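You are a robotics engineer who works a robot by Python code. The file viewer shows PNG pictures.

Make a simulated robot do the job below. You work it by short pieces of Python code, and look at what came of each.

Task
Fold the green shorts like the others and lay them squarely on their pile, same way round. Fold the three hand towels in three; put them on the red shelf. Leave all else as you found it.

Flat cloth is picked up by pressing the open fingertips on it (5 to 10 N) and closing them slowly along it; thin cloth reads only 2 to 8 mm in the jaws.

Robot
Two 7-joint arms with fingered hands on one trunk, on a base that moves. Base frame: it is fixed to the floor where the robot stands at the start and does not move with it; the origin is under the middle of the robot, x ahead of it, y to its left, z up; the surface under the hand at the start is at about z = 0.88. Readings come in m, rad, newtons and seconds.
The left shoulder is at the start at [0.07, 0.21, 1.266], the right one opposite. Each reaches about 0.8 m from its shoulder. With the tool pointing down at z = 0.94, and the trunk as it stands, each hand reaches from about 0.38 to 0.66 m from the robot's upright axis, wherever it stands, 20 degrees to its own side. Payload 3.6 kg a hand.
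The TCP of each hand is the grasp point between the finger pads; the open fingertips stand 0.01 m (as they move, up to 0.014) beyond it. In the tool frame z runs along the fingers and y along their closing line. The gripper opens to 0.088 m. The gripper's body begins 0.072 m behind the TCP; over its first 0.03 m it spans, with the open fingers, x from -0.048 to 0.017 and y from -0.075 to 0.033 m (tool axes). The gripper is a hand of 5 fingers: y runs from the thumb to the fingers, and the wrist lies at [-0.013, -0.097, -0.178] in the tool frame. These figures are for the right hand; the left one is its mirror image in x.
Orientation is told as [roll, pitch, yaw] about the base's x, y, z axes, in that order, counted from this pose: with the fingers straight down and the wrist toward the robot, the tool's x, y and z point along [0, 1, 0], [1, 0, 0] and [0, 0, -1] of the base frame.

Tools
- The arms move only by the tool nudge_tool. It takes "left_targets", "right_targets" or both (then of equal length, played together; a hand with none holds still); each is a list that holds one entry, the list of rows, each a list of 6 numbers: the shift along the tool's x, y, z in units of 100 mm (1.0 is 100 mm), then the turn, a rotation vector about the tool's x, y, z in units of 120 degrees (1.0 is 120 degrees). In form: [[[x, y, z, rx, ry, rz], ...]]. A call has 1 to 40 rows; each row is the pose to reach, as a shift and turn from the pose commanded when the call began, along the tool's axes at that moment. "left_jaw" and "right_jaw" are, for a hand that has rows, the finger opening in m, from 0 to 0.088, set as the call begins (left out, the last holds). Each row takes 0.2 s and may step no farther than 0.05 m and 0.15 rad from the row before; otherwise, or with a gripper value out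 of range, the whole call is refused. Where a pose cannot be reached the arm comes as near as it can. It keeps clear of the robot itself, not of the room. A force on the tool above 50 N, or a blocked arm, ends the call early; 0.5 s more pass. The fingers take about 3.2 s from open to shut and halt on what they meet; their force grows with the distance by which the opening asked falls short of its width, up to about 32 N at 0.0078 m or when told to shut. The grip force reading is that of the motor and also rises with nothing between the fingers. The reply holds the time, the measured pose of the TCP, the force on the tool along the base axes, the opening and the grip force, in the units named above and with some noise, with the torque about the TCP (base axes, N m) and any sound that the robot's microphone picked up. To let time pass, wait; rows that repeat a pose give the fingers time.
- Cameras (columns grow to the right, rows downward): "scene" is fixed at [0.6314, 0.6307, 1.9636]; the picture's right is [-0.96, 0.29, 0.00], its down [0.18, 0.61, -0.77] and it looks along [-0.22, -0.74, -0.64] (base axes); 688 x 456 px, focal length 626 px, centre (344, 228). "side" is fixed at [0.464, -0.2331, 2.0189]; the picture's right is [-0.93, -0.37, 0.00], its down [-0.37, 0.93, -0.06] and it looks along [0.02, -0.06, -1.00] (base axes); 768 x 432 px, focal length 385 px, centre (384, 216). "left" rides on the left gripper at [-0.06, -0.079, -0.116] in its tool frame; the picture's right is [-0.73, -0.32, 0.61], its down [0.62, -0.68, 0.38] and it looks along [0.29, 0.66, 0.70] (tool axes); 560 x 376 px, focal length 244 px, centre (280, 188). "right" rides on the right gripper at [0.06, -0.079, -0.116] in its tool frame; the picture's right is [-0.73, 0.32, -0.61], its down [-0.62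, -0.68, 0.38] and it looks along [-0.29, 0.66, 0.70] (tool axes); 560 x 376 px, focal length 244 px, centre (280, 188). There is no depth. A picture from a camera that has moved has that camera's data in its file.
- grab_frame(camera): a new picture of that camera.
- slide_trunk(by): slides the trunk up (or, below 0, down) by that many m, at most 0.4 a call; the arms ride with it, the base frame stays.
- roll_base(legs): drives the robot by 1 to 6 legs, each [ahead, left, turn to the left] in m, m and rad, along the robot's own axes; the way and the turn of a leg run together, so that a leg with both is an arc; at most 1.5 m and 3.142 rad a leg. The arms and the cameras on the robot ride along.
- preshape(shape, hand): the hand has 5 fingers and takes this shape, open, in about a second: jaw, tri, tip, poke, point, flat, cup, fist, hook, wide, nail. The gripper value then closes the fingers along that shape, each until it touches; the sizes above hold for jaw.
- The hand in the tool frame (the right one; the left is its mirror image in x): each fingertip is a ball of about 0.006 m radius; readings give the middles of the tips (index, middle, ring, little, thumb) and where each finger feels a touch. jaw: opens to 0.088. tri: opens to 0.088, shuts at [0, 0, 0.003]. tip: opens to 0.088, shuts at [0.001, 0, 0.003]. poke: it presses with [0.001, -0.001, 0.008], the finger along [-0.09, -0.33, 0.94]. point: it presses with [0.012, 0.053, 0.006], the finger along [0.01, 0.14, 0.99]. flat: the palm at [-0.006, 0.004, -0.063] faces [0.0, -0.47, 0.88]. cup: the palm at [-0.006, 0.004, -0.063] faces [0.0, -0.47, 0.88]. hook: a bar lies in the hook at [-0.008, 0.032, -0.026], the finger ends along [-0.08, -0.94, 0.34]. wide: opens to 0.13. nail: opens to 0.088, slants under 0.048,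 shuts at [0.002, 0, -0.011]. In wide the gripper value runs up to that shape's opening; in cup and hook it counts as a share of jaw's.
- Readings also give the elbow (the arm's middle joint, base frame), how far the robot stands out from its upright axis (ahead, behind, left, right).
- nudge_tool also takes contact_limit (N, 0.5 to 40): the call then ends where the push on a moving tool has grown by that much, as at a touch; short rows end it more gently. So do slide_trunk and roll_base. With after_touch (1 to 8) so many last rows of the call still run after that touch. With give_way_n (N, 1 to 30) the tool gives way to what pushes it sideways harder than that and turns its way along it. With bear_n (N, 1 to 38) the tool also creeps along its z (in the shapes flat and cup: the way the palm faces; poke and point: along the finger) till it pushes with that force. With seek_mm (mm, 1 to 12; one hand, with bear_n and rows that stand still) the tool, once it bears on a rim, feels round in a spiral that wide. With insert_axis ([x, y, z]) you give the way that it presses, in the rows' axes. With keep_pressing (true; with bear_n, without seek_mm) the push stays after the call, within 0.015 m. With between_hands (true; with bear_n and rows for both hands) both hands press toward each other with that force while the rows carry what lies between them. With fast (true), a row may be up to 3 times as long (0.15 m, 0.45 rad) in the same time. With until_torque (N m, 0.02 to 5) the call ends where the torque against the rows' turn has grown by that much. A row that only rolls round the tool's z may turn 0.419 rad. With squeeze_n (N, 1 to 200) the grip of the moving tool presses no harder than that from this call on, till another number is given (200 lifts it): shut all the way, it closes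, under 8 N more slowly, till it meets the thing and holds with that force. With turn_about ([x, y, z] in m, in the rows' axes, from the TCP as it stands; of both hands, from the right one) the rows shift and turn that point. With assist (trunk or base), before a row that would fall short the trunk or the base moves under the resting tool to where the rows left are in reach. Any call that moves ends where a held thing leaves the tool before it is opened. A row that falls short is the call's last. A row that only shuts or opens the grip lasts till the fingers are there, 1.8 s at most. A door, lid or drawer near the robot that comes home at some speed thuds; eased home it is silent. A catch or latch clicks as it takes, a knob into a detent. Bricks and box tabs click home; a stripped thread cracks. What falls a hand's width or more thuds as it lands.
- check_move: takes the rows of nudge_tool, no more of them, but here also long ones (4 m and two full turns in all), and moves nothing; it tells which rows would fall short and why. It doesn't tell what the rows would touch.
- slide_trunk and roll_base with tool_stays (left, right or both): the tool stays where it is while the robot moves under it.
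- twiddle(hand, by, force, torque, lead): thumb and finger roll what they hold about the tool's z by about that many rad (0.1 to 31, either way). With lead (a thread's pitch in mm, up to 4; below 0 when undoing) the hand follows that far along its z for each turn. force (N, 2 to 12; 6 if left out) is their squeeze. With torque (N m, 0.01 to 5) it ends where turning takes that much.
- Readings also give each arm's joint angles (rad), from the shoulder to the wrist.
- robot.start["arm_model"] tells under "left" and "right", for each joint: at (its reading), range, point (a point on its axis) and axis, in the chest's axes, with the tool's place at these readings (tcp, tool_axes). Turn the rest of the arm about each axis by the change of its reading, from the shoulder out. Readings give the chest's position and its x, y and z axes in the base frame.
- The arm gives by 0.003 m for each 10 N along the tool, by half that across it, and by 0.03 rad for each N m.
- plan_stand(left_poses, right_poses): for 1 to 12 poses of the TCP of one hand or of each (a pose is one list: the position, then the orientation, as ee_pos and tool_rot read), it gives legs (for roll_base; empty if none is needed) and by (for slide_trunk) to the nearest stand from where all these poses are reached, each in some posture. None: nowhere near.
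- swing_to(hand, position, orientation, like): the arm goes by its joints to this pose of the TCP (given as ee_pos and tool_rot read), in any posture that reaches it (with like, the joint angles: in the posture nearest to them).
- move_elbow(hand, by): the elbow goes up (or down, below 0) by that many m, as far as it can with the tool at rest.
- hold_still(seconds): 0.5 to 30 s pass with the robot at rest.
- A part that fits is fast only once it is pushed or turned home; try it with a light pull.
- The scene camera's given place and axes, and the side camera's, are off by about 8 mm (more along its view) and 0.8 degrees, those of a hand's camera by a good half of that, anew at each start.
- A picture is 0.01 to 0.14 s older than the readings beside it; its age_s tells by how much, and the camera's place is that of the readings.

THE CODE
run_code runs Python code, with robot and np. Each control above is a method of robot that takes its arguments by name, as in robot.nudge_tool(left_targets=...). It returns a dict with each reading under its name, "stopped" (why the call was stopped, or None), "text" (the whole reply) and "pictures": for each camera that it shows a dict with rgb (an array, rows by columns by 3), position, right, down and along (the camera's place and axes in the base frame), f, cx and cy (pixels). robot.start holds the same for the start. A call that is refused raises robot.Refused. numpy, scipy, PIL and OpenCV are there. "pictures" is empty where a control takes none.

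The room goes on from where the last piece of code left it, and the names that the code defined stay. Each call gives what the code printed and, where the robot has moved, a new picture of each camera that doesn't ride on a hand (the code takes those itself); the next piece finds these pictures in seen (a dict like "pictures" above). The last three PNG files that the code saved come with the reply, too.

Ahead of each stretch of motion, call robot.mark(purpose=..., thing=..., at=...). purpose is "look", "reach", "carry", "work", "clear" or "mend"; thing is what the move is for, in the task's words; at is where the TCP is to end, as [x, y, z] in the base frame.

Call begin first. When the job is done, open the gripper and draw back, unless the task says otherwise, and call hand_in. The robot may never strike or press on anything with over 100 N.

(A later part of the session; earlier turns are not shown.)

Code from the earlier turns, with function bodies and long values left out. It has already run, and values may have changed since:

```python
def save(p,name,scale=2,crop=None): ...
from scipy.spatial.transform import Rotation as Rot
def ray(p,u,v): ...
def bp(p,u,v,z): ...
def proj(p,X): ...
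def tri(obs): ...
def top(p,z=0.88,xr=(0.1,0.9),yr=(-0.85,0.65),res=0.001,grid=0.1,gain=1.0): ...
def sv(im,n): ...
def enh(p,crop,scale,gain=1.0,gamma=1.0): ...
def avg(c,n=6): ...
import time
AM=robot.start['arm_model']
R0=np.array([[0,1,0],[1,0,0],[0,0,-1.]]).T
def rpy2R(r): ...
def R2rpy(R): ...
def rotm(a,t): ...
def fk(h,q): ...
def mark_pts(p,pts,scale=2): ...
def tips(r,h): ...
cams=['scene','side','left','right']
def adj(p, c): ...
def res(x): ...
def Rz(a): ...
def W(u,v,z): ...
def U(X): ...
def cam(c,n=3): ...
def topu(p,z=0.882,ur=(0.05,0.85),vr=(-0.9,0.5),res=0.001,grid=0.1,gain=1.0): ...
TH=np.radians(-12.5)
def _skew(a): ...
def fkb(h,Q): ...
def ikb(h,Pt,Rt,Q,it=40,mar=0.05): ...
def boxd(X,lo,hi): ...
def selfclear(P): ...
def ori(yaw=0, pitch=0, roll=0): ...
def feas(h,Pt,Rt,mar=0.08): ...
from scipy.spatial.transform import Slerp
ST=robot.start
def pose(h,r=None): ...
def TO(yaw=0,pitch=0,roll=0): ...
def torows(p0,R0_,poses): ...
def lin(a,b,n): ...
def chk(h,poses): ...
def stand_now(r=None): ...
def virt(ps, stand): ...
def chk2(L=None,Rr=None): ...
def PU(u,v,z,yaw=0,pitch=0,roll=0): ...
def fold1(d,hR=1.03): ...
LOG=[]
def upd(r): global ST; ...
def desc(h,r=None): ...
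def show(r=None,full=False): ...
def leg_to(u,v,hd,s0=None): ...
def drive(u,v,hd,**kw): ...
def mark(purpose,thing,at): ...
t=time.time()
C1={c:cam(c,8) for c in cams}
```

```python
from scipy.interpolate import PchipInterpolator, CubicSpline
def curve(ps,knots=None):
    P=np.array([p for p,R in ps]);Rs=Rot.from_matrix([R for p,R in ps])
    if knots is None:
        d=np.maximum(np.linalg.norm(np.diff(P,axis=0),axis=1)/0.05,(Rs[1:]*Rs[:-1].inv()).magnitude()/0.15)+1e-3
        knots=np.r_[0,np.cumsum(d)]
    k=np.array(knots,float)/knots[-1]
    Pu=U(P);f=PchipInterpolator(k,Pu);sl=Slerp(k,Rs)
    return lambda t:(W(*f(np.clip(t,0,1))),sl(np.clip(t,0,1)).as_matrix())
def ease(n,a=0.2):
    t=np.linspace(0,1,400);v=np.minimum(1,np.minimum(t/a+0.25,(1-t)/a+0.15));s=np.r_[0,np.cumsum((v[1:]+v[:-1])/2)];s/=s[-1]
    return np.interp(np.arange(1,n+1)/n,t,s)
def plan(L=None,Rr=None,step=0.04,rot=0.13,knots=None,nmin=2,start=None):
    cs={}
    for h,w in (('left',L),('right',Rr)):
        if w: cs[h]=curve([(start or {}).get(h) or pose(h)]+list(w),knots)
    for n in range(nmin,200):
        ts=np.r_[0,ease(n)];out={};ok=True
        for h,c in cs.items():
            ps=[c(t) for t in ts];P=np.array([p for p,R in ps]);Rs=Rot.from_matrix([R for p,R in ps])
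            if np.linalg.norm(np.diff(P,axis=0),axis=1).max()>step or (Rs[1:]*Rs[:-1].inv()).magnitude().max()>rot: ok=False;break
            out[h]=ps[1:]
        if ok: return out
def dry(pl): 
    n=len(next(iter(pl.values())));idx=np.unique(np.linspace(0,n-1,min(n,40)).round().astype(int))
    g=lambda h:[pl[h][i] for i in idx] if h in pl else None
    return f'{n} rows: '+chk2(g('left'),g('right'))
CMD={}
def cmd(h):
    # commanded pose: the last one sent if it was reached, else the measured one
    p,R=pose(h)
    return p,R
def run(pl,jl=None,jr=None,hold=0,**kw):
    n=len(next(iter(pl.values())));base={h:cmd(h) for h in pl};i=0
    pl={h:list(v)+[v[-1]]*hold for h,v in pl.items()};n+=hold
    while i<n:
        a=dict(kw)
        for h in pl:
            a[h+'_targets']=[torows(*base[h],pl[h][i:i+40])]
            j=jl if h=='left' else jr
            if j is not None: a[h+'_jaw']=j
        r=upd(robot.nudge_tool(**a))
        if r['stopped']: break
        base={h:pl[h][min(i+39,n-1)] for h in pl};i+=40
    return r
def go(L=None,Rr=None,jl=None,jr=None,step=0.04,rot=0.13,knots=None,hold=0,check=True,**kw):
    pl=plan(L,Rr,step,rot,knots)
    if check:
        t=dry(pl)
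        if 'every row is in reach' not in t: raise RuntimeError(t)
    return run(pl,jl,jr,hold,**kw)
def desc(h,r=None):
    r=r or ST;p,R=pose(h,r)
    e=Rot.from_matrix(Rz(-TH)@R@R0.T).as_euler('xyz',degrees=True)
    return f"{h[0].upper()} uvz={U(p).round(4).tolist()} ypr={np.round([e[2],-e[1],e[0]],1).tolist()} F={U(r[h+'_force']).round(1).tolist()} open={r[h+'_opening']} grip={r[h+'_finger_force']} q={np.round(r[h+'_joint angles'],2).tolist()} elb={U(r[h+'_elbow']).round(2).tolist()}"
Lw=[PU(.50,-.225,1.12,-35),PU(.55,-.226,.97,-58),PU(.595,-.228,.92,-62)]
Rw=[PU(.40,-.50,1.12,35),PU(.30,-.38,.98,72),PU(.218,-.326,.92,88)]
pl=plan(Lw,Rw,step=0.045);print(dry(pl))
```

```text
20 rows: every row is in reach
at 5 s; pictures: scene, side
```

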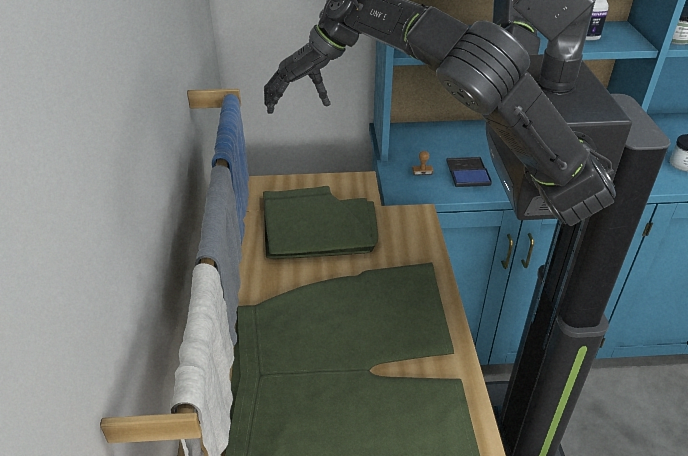

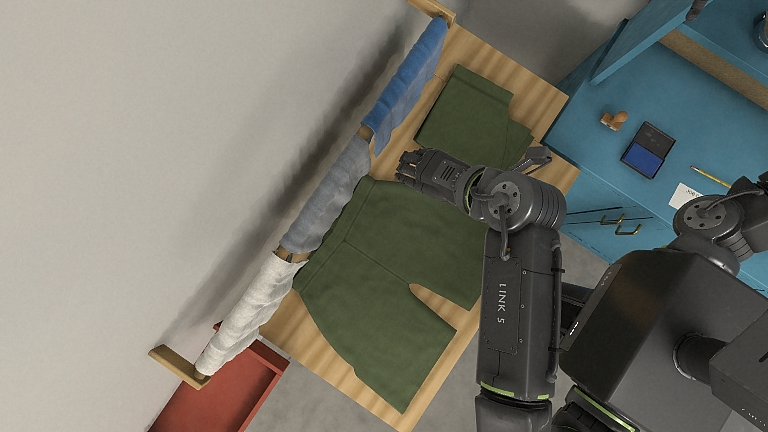

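```python
mark('reach','green shorts',(.218,-.326,.89))
t=time.time();run(pl,0.04,0.04);show();print(time.time()-t)
C2={c:cam(c) for c in cams}
def tipdots(p,h,z=None,scale=2):
    T=tips(ST,h).copy()
    if z is not None: T[:,2]=z
    return mark_pts(p,T,scale)
sv(tipdots(C2['left'],'left',0.889),'a.png');sv(tipdots(C2['right'],'right',0.889),'b.png')
print(ST['left_fingertips'],ST['right_fingertips'])
```

```text
t 10.5 stopped: None stand [-0.026 -0.236 -0.048  1.364]
  L uvz=[0.5939, -0.2281, 0.9216] ypr=[-62.0, -0.0, 0.2] F=[0.2, 0.9, 0.4] open=0.039 grip=0.1 q=[1.14, 0.12, -1.72, 0.65, 1.98, -0.59, -0.85] elb=[0.32, -0.01, 1.23]
  R uvz=[0.217, -0.3262, 0.9203] ypr=[87.9, -0.1, 0.0] F=[-0.0, -0.4, 0.4] open=0.0389 grip=0.2 q=[0.01, 0.88, -0.9, 2.22, 0.87, -0.92, -0.62] elb=[0.07, -0.66, 1.15]
   > left joints allow a turn about the tool's z of: [0.0, 0.0]
   > right joints allow a turn about the tool's z of: [1.745, -3.491]
5.6686952114105225
[[-0.0047, 0.0266, 0.0041], [0.0093, 0.0256, 0.0031], [0.0235, 0.0268, -0.0001], [0.0365, 0.0281, -0.0097], [0.0002, -0.0263, 0.003]] [[0.005, 0.0258, 0.0043], [-0.0094, 0.0263, 0.0027], [-0.0232, 0.0265, -0.0001], [-0.0363, 0.0282, -0.0096], [-0.0007, -0.0261, 0.0028]]
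at 10 s; pictures: scene, side, a.png, b.png
```

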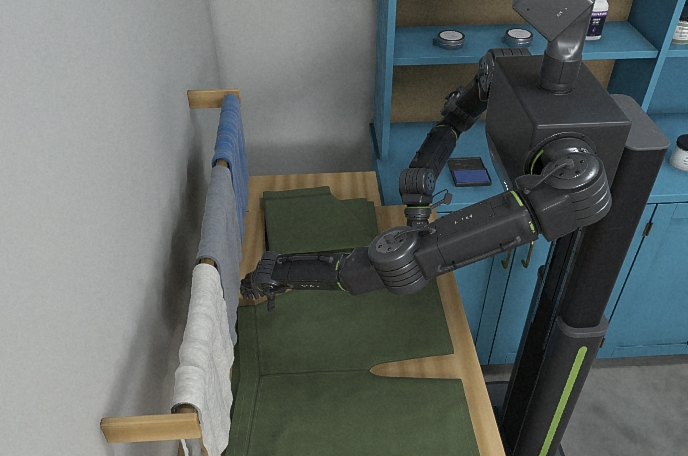

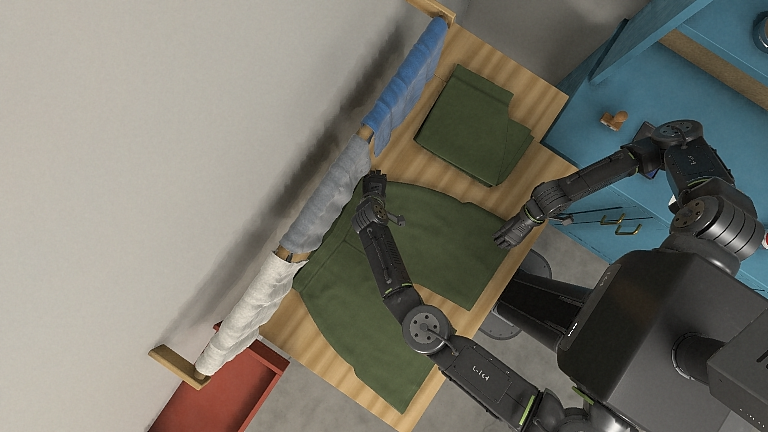

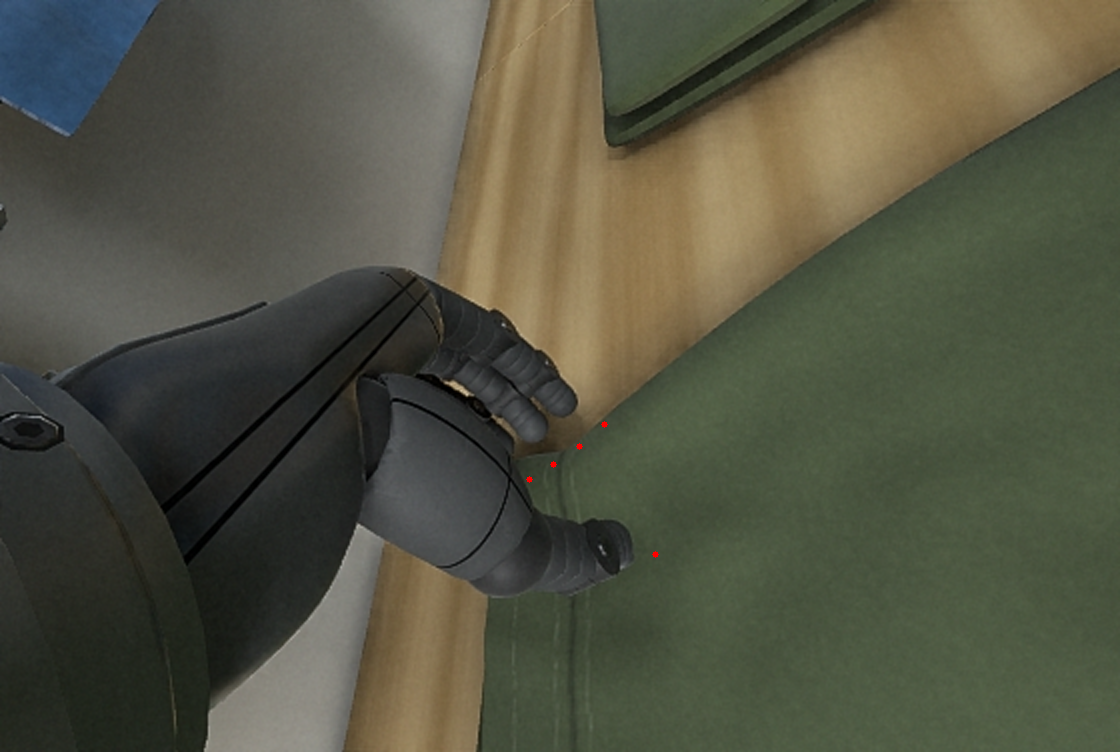

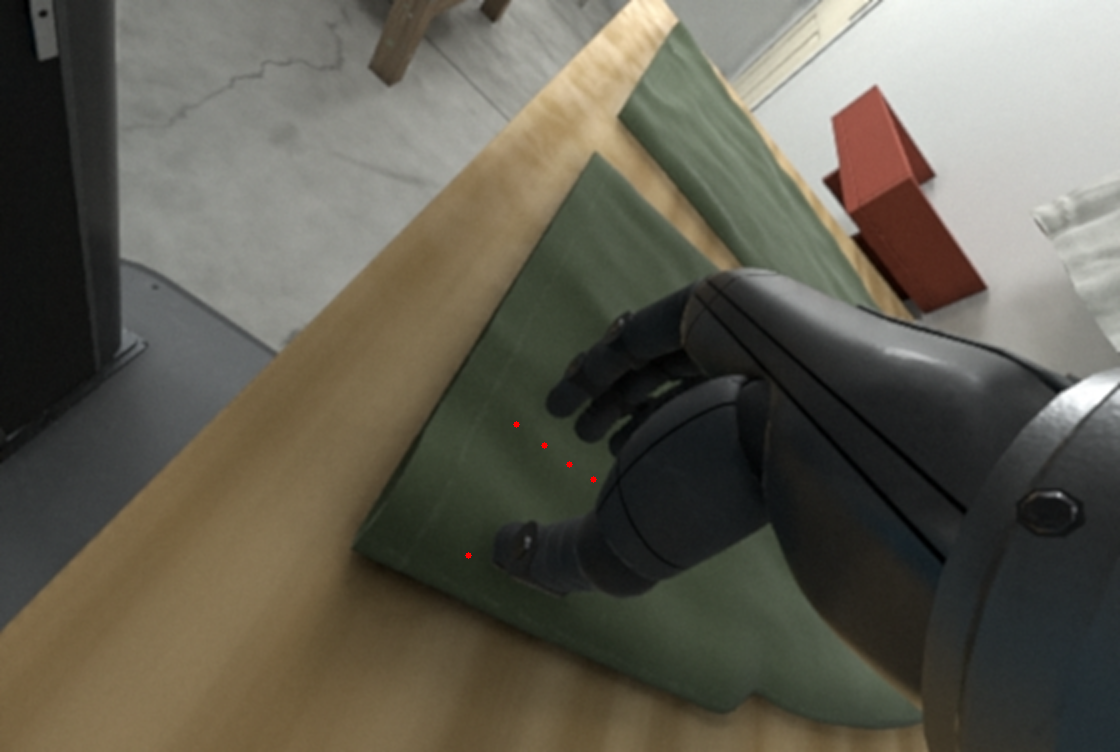

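```python
P_h={h:pose(h) for h in AM}
pl={'left':lin(pose('left'),PU(.595,-.228,.905,-62),2),'right':lin(pose('right'),PU(.218,-.330,.905,88),2)}
t=time.time();run(pl,hold=5,bear_n=7);show();print(time.time()-t)
C3={c:cam(c,2) for c in ['left','right']}
sv(tipdots(C3['left'],'left'),'a.png');sv(tipdots(C3['right'],'right'),'b.png')
```

```text
t 11.9 stopped: None stand [-0.026 -0.236 -0.048  1.364]
  L uvz=[0.5946, -0.2284, 0.8936] ypr=[-62.0, -0.0, 0.0] F=[0.5, 0.2, 0.7] open=0.039 grip=0.1 q=[1.05, -0.04, -1.58, 0.31, 2.05, -0.66, -1.13] elb=[0.31, -0.06, 1.21]
  R uvz=[0.2184, -0.3299, 0.8952] ypr=[87.9, -0.0, 0.0] F=[0.1, -0.3, 0.5] open=0.0389 grip=0.0 q=[0.01, 0.86, -0.92, 2.13, 0.88, -0.86, -0.68] elb=[0.07, -0.66, 1.15]
   > left_mean force: [0.42, 0.33, 0.36]
   > left hand out of reach, approached as far as the arm can: row 5 (row 5: the arm is stretched; short by 0.0 m and 0.0 rad)
   > right_mean force: [0.06, -0.16, 0.02]
   > left joints allow a turn about the tool's z of: [0.0, 0.0]
   > right joints allow a turn about the tool's z of: [1.571, -3.316]
6.823608160018921
at 12 s; pictures: scene, side, a.png, b.png
```

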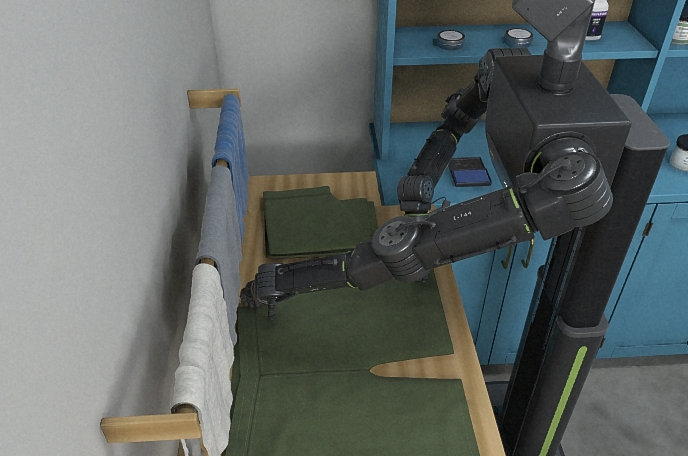

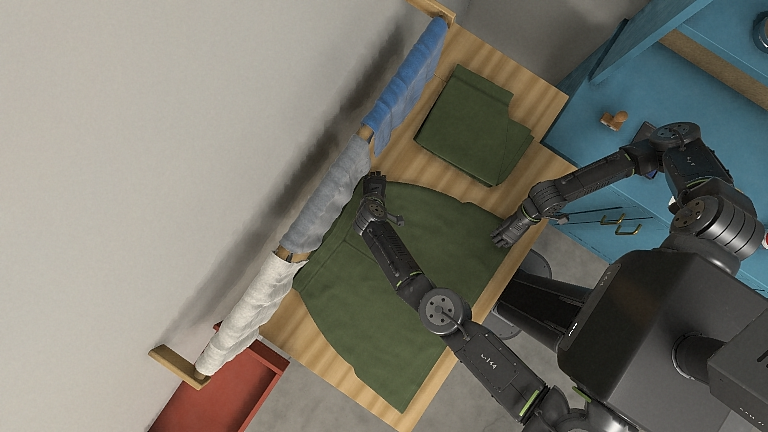

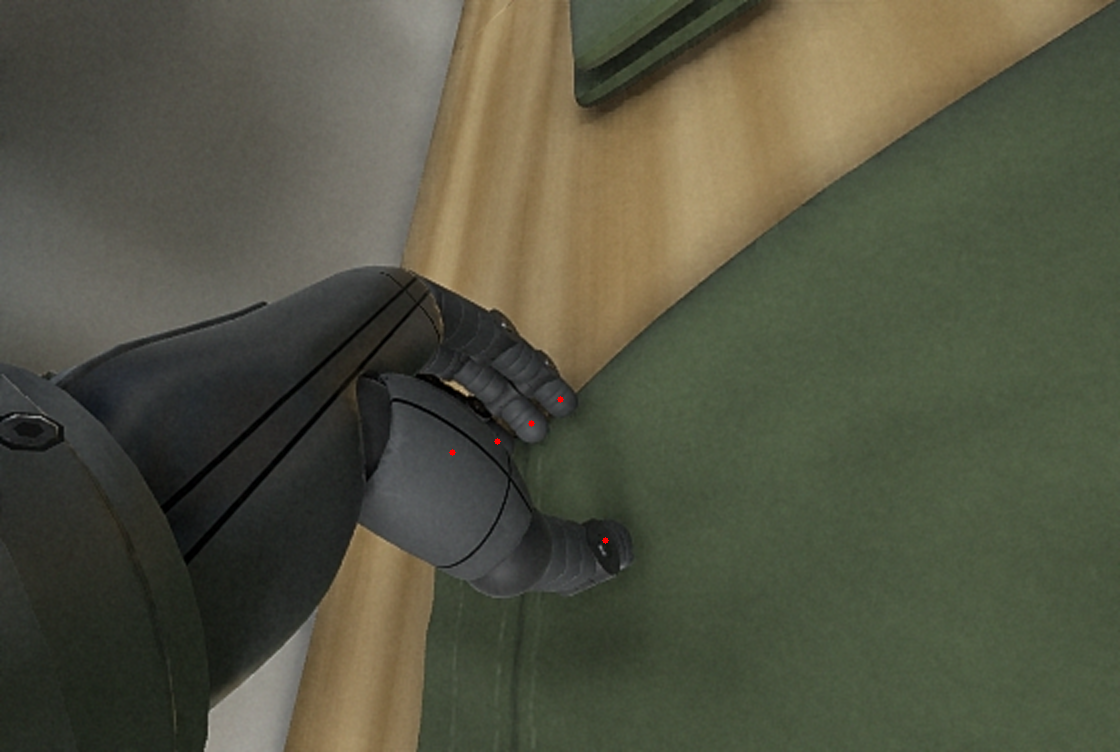

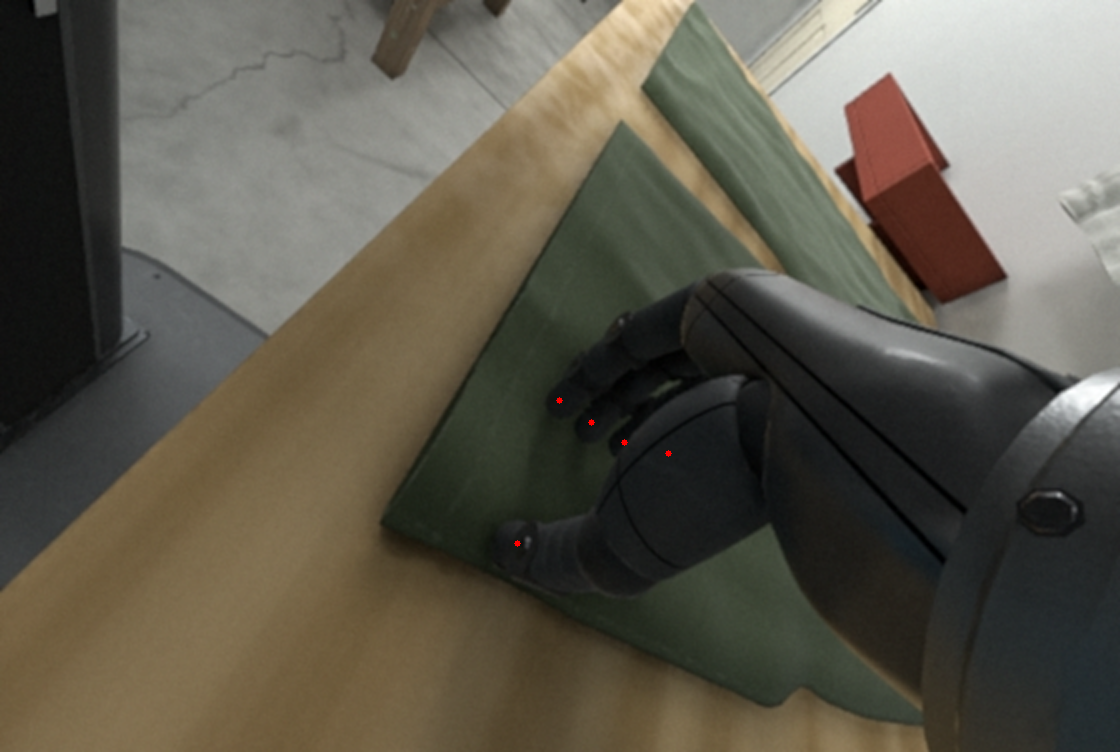

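```python
upd(robot.slide_trunk(by=-0.03,tool_stays='both'));show()
def still(hs,n=1,jaw=None,**kw):
    a=dict(kw)
    for h in hs:
        a[h+'_targets']=[[[0]*6]*n]
        if jaw is not None: a[h+'_jaw']=jaw[h] if isinstance(jaw,dict) else jaw
    return upd(robot.nudge_tool(**a))
B=['left','right']
t=time.time();still(B,5,bear_n=7);show();print(time.time()-t)
```

```text
t 13.9 stopped: None stand [-0.026 -0.236 -0.048  1.358]
  L uvz=[0.5959, -0.2287, 0.8928] ypr=[-62.0, -0.0, -0.1] F=[0.2, 0.1, 0.1] open=0.039 grip=0.0 q=[1.06, -0.18, -1.45, 0.02, 2.06, -0.75, -1.31] elb=[0.31, -0.11, 1.22]
  R uvz=[0.2184, -0.3301, 0.8951] ypr=[87.9, -0.1, -0.1] F=[0.1, -0.2, 0.1] open=0.0389 grip=0.1 q=[0.01, 0.87, -0.92, 2.15, 0.88, -0.87, -0.67] elb=[0.07, -0.66, 1.14]
   > left hand out of reach, approached as far as the arm can: row 1
t 15.6 stopped: None stand [-0.026 -0.236 -0.048  1.358]
  L uvz=[0.5964, -0.229, 0.8914] ypr=[-62.0, -0.1, 0.2] F=[-0.9, 0.6, 7.7] open=0.0399 grip=0.1 q=[1.05, -0.11, -1.49, 0.18, 2.01, -0.71, -1.2] elb=[0.31, -0.08, 1.21]
  R uvz=[0.218, -0.3296, 0.8918] ypr=[87.8, 0.3, -0.2] F=[1.5, -0.5, 6.9] open=0.0392 grip=0.0 q=[0.01, 0.87, -0.92, 2.13, 0.89, -0.86, -0.69] elb=[0.07, -0.66, 1.14]
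   > left_mean force: [-0.55, 0.24, 5.86]
   > right_mean force: [0.92, -0.6, 4.77]
   > left joints allow a turn about the tool's z of: [0.0, 0.0]
   > right joints allow a turn about the tool's z of: [1.745, -3.491]
26.74551558494568
at 16 s; pictures: scene, side
```

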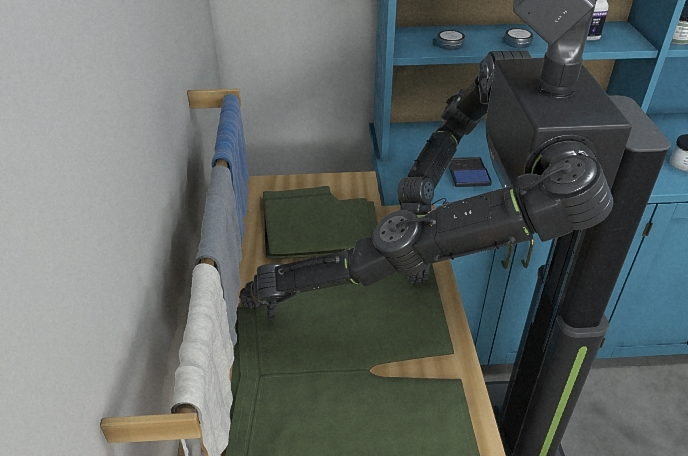

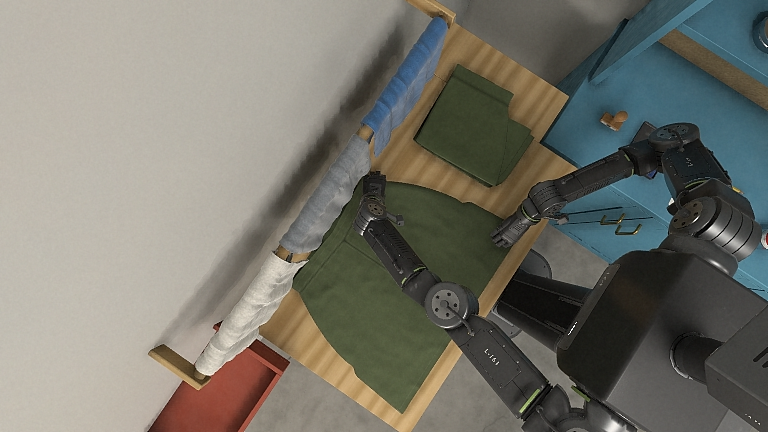

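```python
t=time.time();still(B,4,jaw=0.0,bear_n=7);show();print(time.time()-t)
C3={c:cam(c,2) for c in ['left','right']}
save(C3['left'],'a.png');save(C3['right'],'b.png')
```

```text
t 18.9 stopped: None stand [-0.026 -0.236 -0.048  1.358]
  L uvz=[0.5955, -0.2284, 0.8913] ypr=[-62.1, 0.1, 0.0] F=[-2.1, 1.3, 7.6] open=0.0 grip=32.0 q=[1.05, -0.1, -1.48, 0.19, 2.01, -0.71, -1.2] elb=[0.31, -0.08, 1.21]
  R uvz=[0.2179, -0.3295, 0.8926] ypr=[87.9, 0.1, -0.2] F=[1.2, -0.4, 8.3] open=0.0 grip=32.0 q=[0.01, 0.87, -0.92, 2.14, 0.89, -0.86, -0.68] elb=[0.07, -0.66, 1.14]
   > left_mean force: [-1.68, 1.56, 6.12]
   > right_mean force: [0.47, -0.54, 7.18]
   > left joints allow a turn about the tool's z of: [0.0, 0.0]
   > right joints allow a turn about the tool's z of: [1.745, -3.491]
64.9683747291565
at 19 s; pictures: scene, side, a.png, b.png
```

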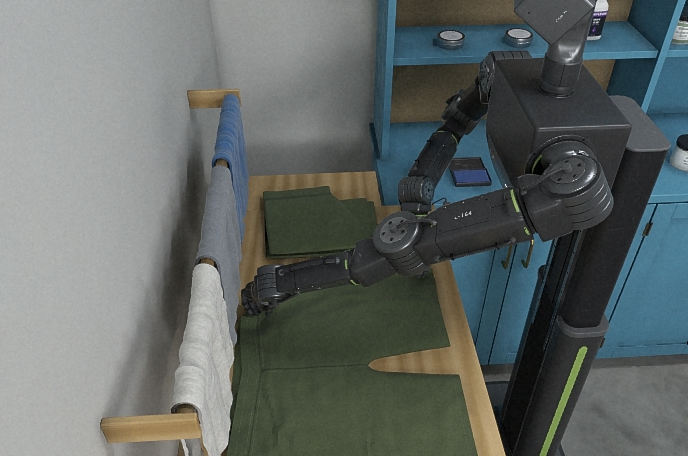

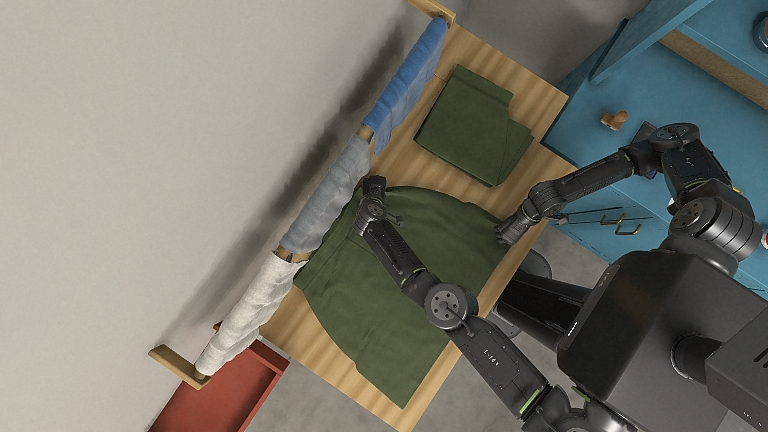

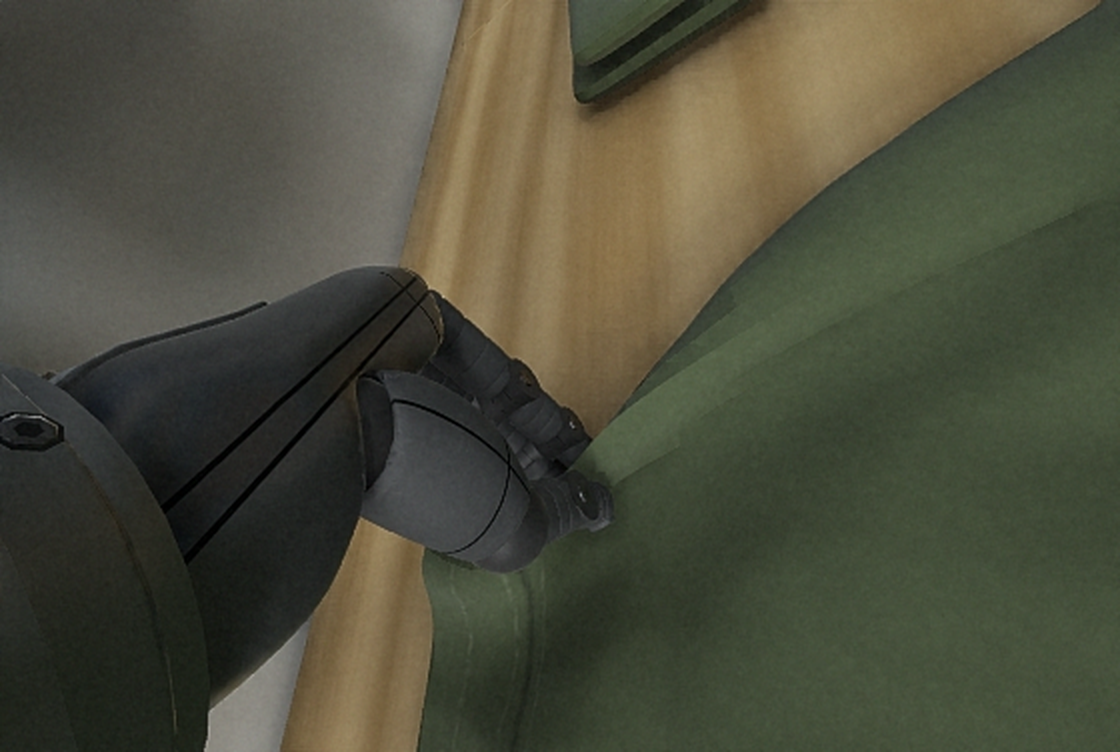

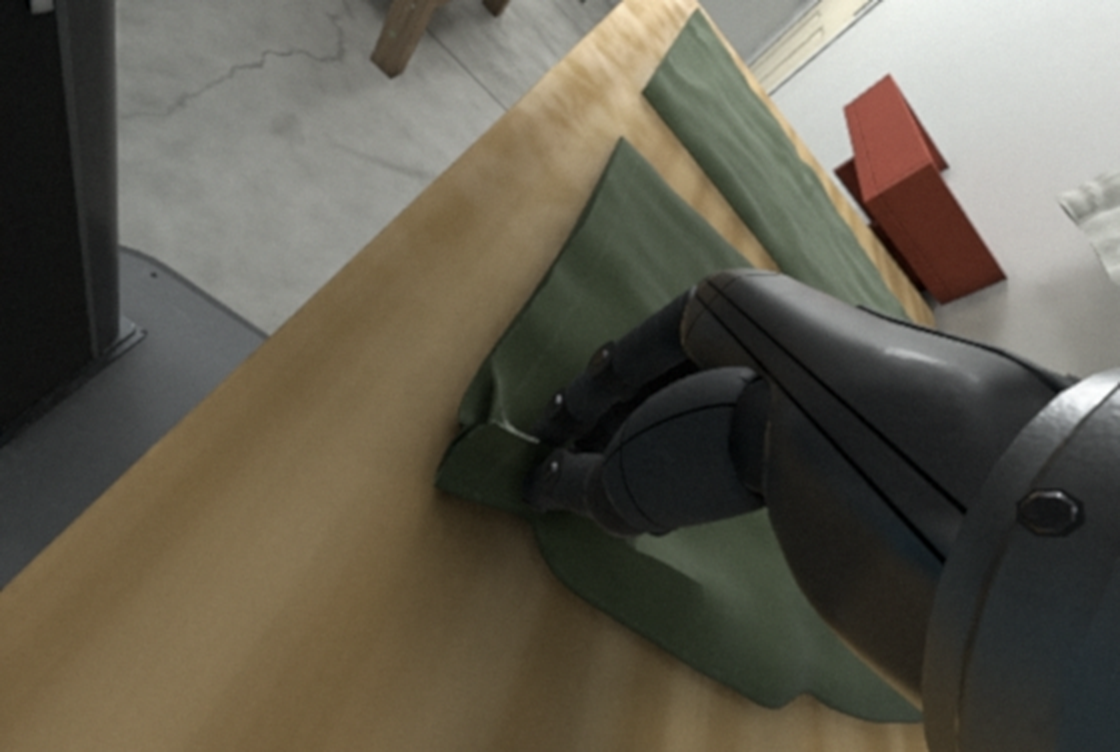

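```python
mark('work','green shorts',(.218,.22,.91))
Lw=[PU(.594,-.222,.925,-62,4),PU(.592,-.185,.975,-62,15)]
Rw=[PU(.218,-.315,.935,88),PU(.22,-.20,1.03,88)]
t=time.time();go(Lw,Rw,step=0.03,knots=[0,0.25,1]);show();print(time.time()-t)
C3={c:cam(c,2) for c in cams}
save(C3['left'],'a.png');save(C3['right'],'b.png');sv(topu(C3['side'],0.886,gain=1.4,ur=(0.1,0.75),vr=(-0.5,0.4),res=0.0007),'c.png')
```

```text
t 22.0 stopped: None stand [-0.026 -0.236 -0.048  1.358]
  L uvz=[0.5919, -0.1839, 0.9719] ypr=[-62.0, 14.7, -0.2] F=[0.1, 0.0, 0.6] open=0.0 grip=32.5 q=[1.05, 0.45, -1.42, 1.07, 1.92, -0.54, -0.94] elb=[0.3, 0.09, 1.22]
  R uvz=[0.2202, -0.1997, 1.0268] ypr=[88.4, -0.0, 0.1] F=[0.3, -0.6, -0.8] open=0.0 grip=32.2 q=[0.53, 0.54, -1.25, 2.38, 0.74, -1.29, -0.02] elb=[0.2, -0.58, 1.12]
   > left joints allow a turn about the tool's z of: [0.524, -0.175]
   > right joints allow a turn about the tool's z of: [0.349, -3.142]
43.76325607299805
at 22 s; pictures: scene, side, a.png, b.png, c.png
```

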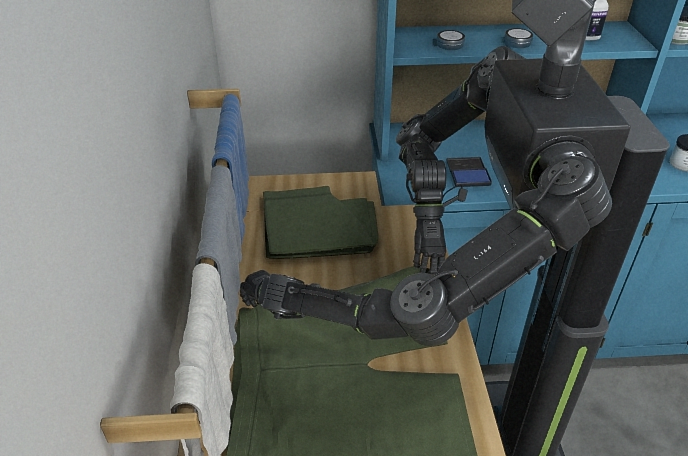

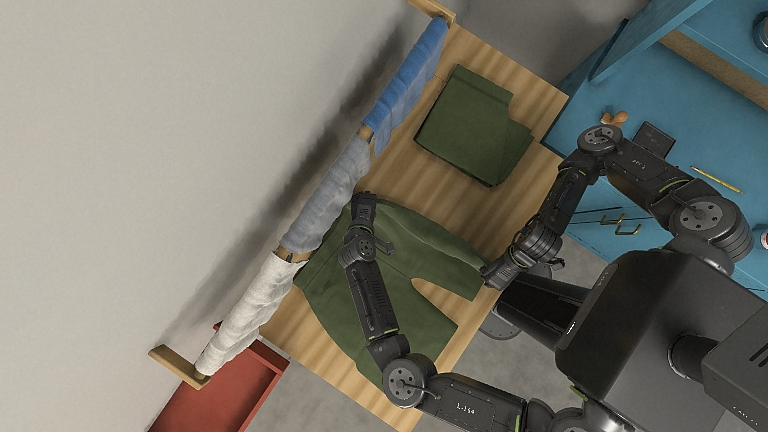

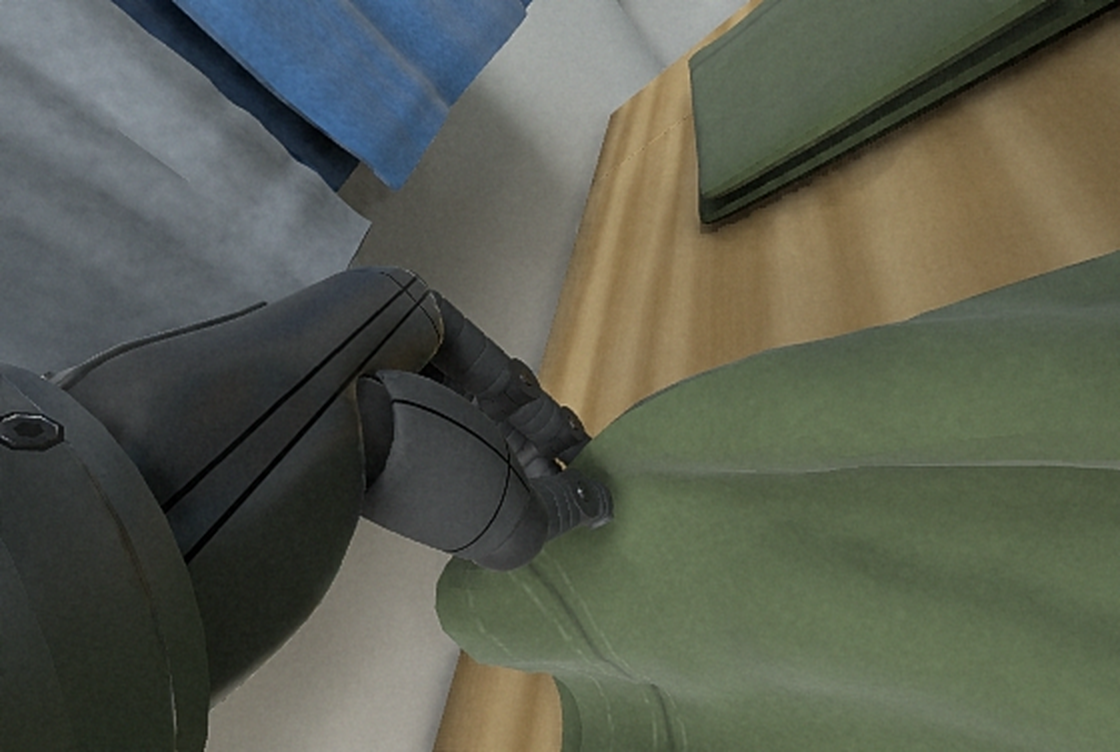

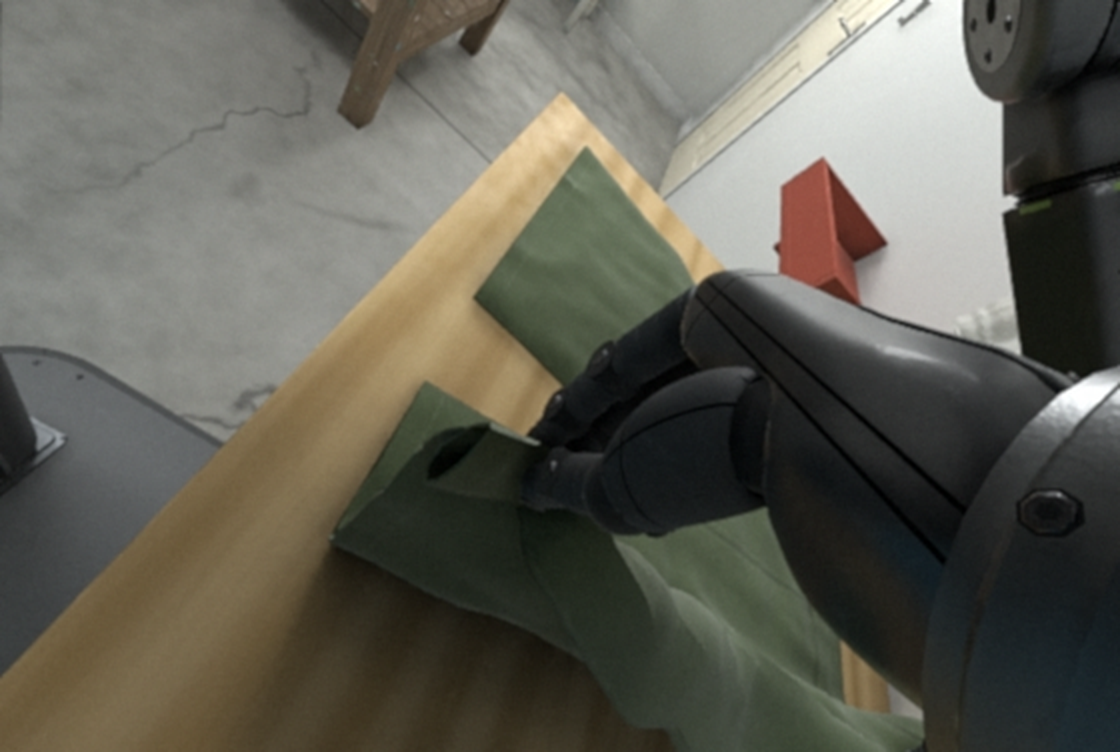

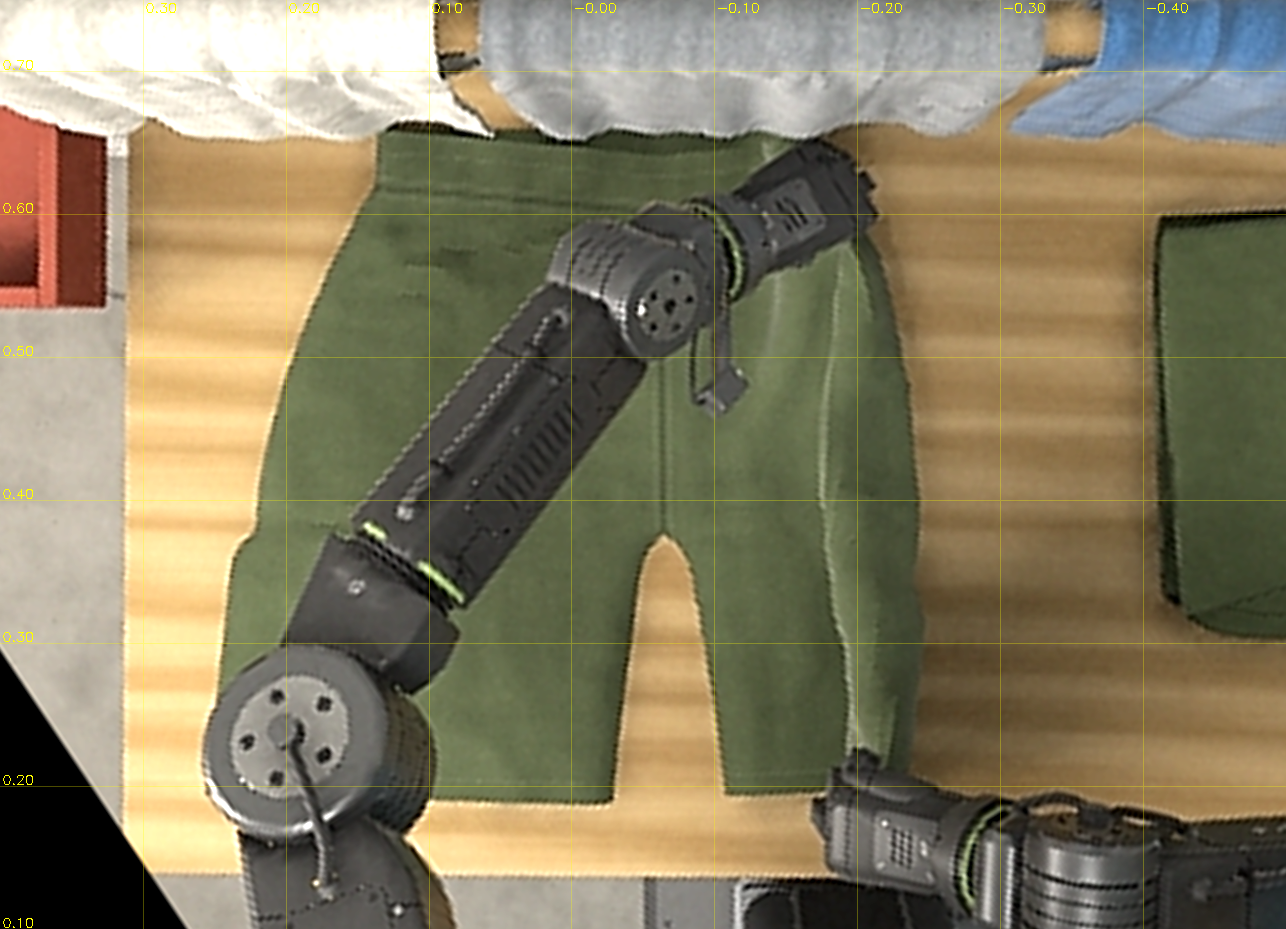

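```python
t=time.time();upd(robot.roll_base(legs=[[0,0.23,0]]));show();print(time.time()-t)
def look(z=0.886,ur=(0.1,0.75),vr=(-0.5,0.4),res=0.0007,n=2,gain=1.4,hands=True):
    global CC
    CC={c:cam(c,n) for c in cams}
    if hands: save(CC['left'],'a.png');save(CC['right'],'b.png')
    sv(topu(CC['side'],z,gain=gain,ur=ur,vr=vr,res=res),'c.png')
look()
```

```text
t 24.3 stopped: None stand [-0.024  0.002  0.181  1.358]
  L uvz=[0.5916, 0.0497, 0.9716] ypr=[-62.0, 14.8, -0.3] F=[-0.5, -0.0, -0.1] open=0.0 grip=32.0 q=[1.05, 0.45, -1.42, 1.07, 1.92, -0.54, -0.94] elb=[0.3, 0.32, 1.22]
  R uvz=[0.2196, 0.0338, 1.0263] ypr=[88.4, -0.1, 0.1] F=[0.4, -0.3, -0.6] open=0.0 grip=31.7 q=[0.53, 0.54, -1.25, 2.38, 0.73, -1.28, -0.02] elb=[0.19, -0.34, 1.12]
34.29122352600098
at 24 s; pictures: scene, side, a.png, b.png, c.png
```

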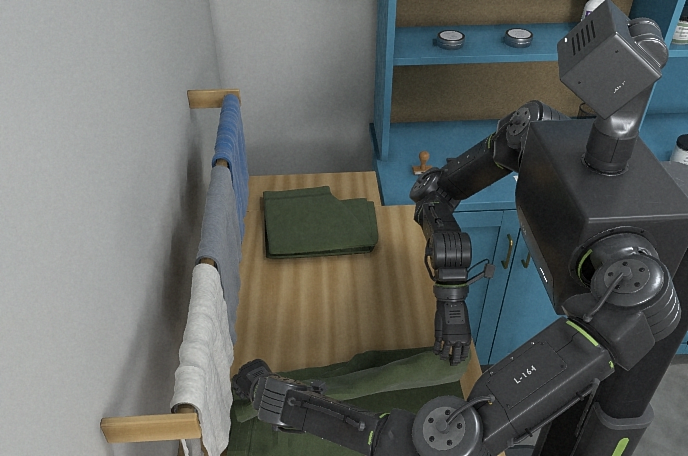

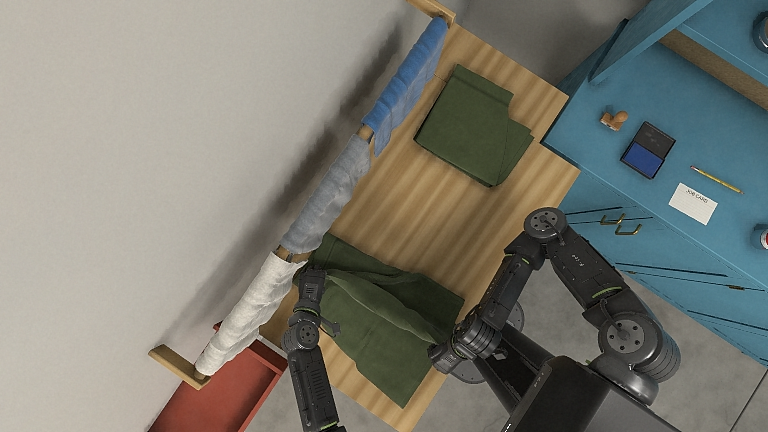

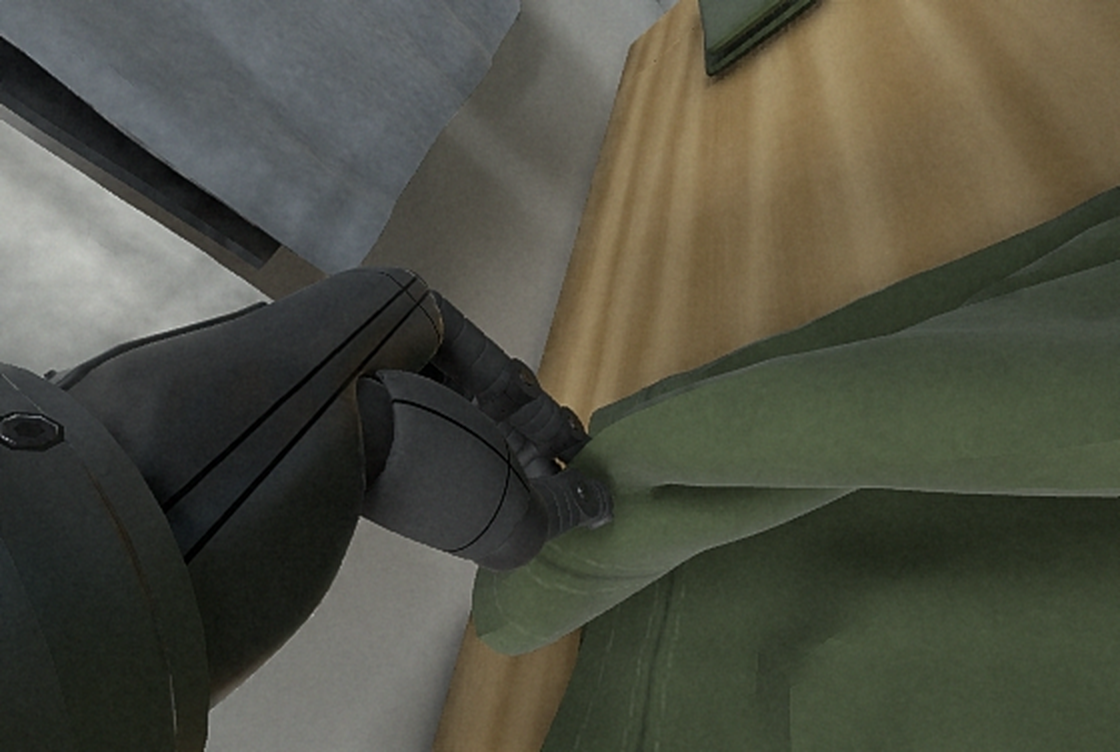

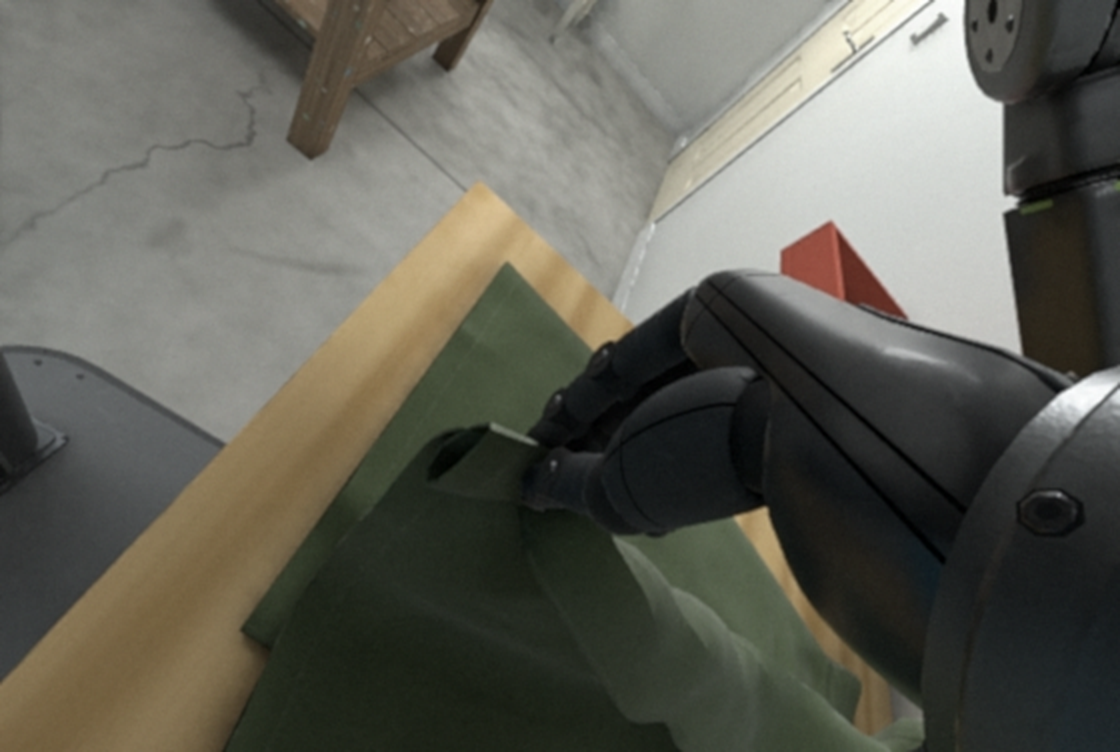

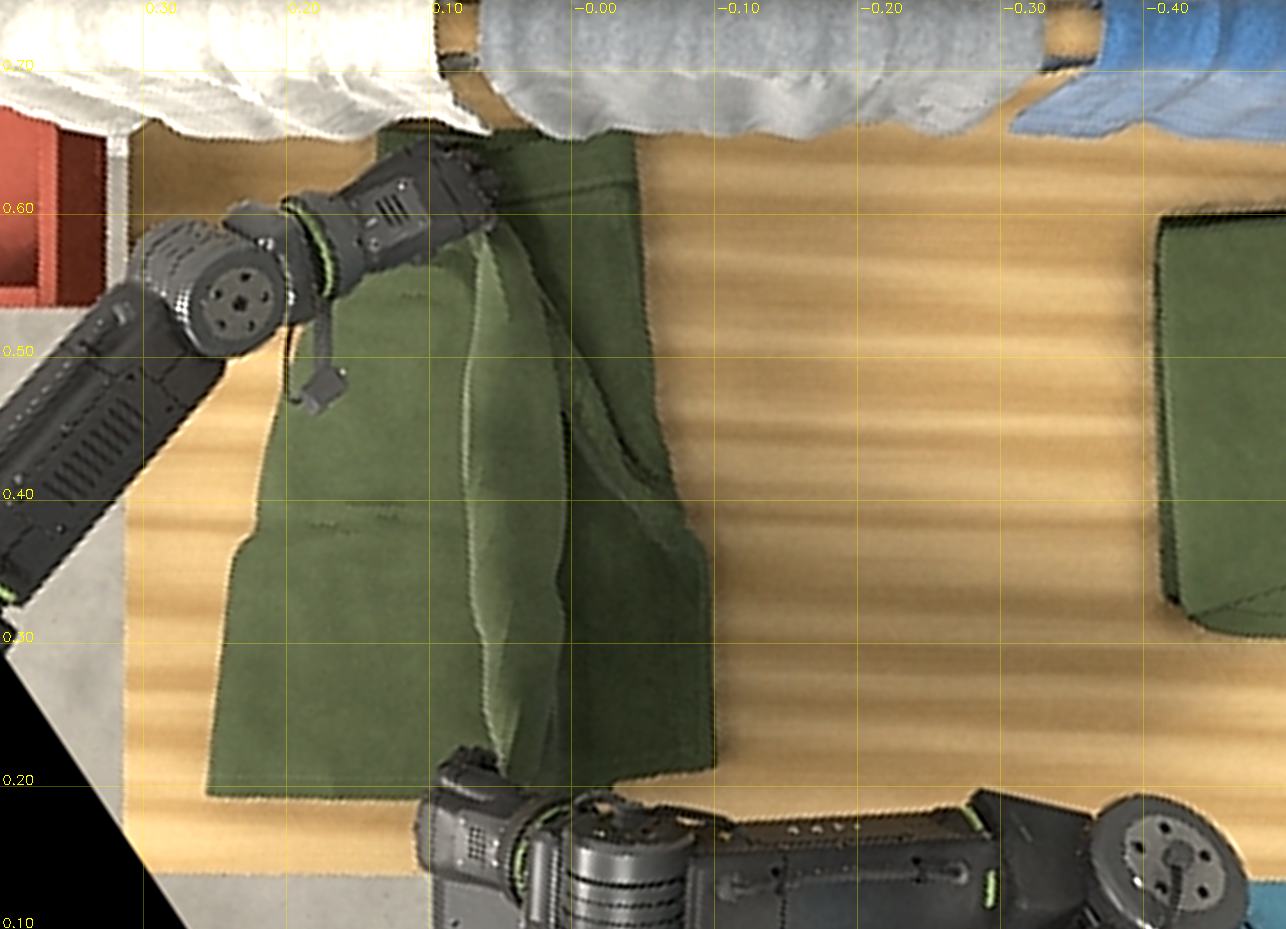

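```python
Lw=[PU(.593,.062,.945,-64,20),PU(.594,.076,.912,-66,22)]
Rw=[PU(.221,.13,.985,88,-5),PU(.222,.19,.915,88,-12)]
pl=plan(Lw,Rw,step=0.03);print(dry(pl))
if 'every' in dry(pl):
    t=time.time();run(pl);show();print(time.time()-t);look()
```

```text
8 rows: every row is in reach
t 26.6 stopped: None stand [-0.024  0.002  0.181  1.358]
  L uvz=[0.5936, 0.0751, 0.9124] ypr=[-65.8, 21.7, 0.0] F=[-0.3, 0.1, 1.0] open=0.0 grip=31.7 q=[0.86, 0.31, -1.1, 0.66, 2.16, -0.75, -1.59] elb=[0.28, 0.28, 1.17]
  R uvz=[0.2215, 0.1894, 0.9153] ypr=[88.0, -12.2, -0.1] F=[0.1, 0.5, -0.5] open=0.0 grip=32.2 q=[0.68, -0.06, -1.61, 1.6, 0.62, -1.18, 0.14] elb=[0.24, -0.16, 1.12]
   > left joints allow a turn about the tool's z of: [0.175, -0.524]
   > right joints allow a turn about the tool's z of: [0.524, -1.047]
36.08874773979187
at 27 s; pictures: scene, side, a.png, b.png, c.png
```

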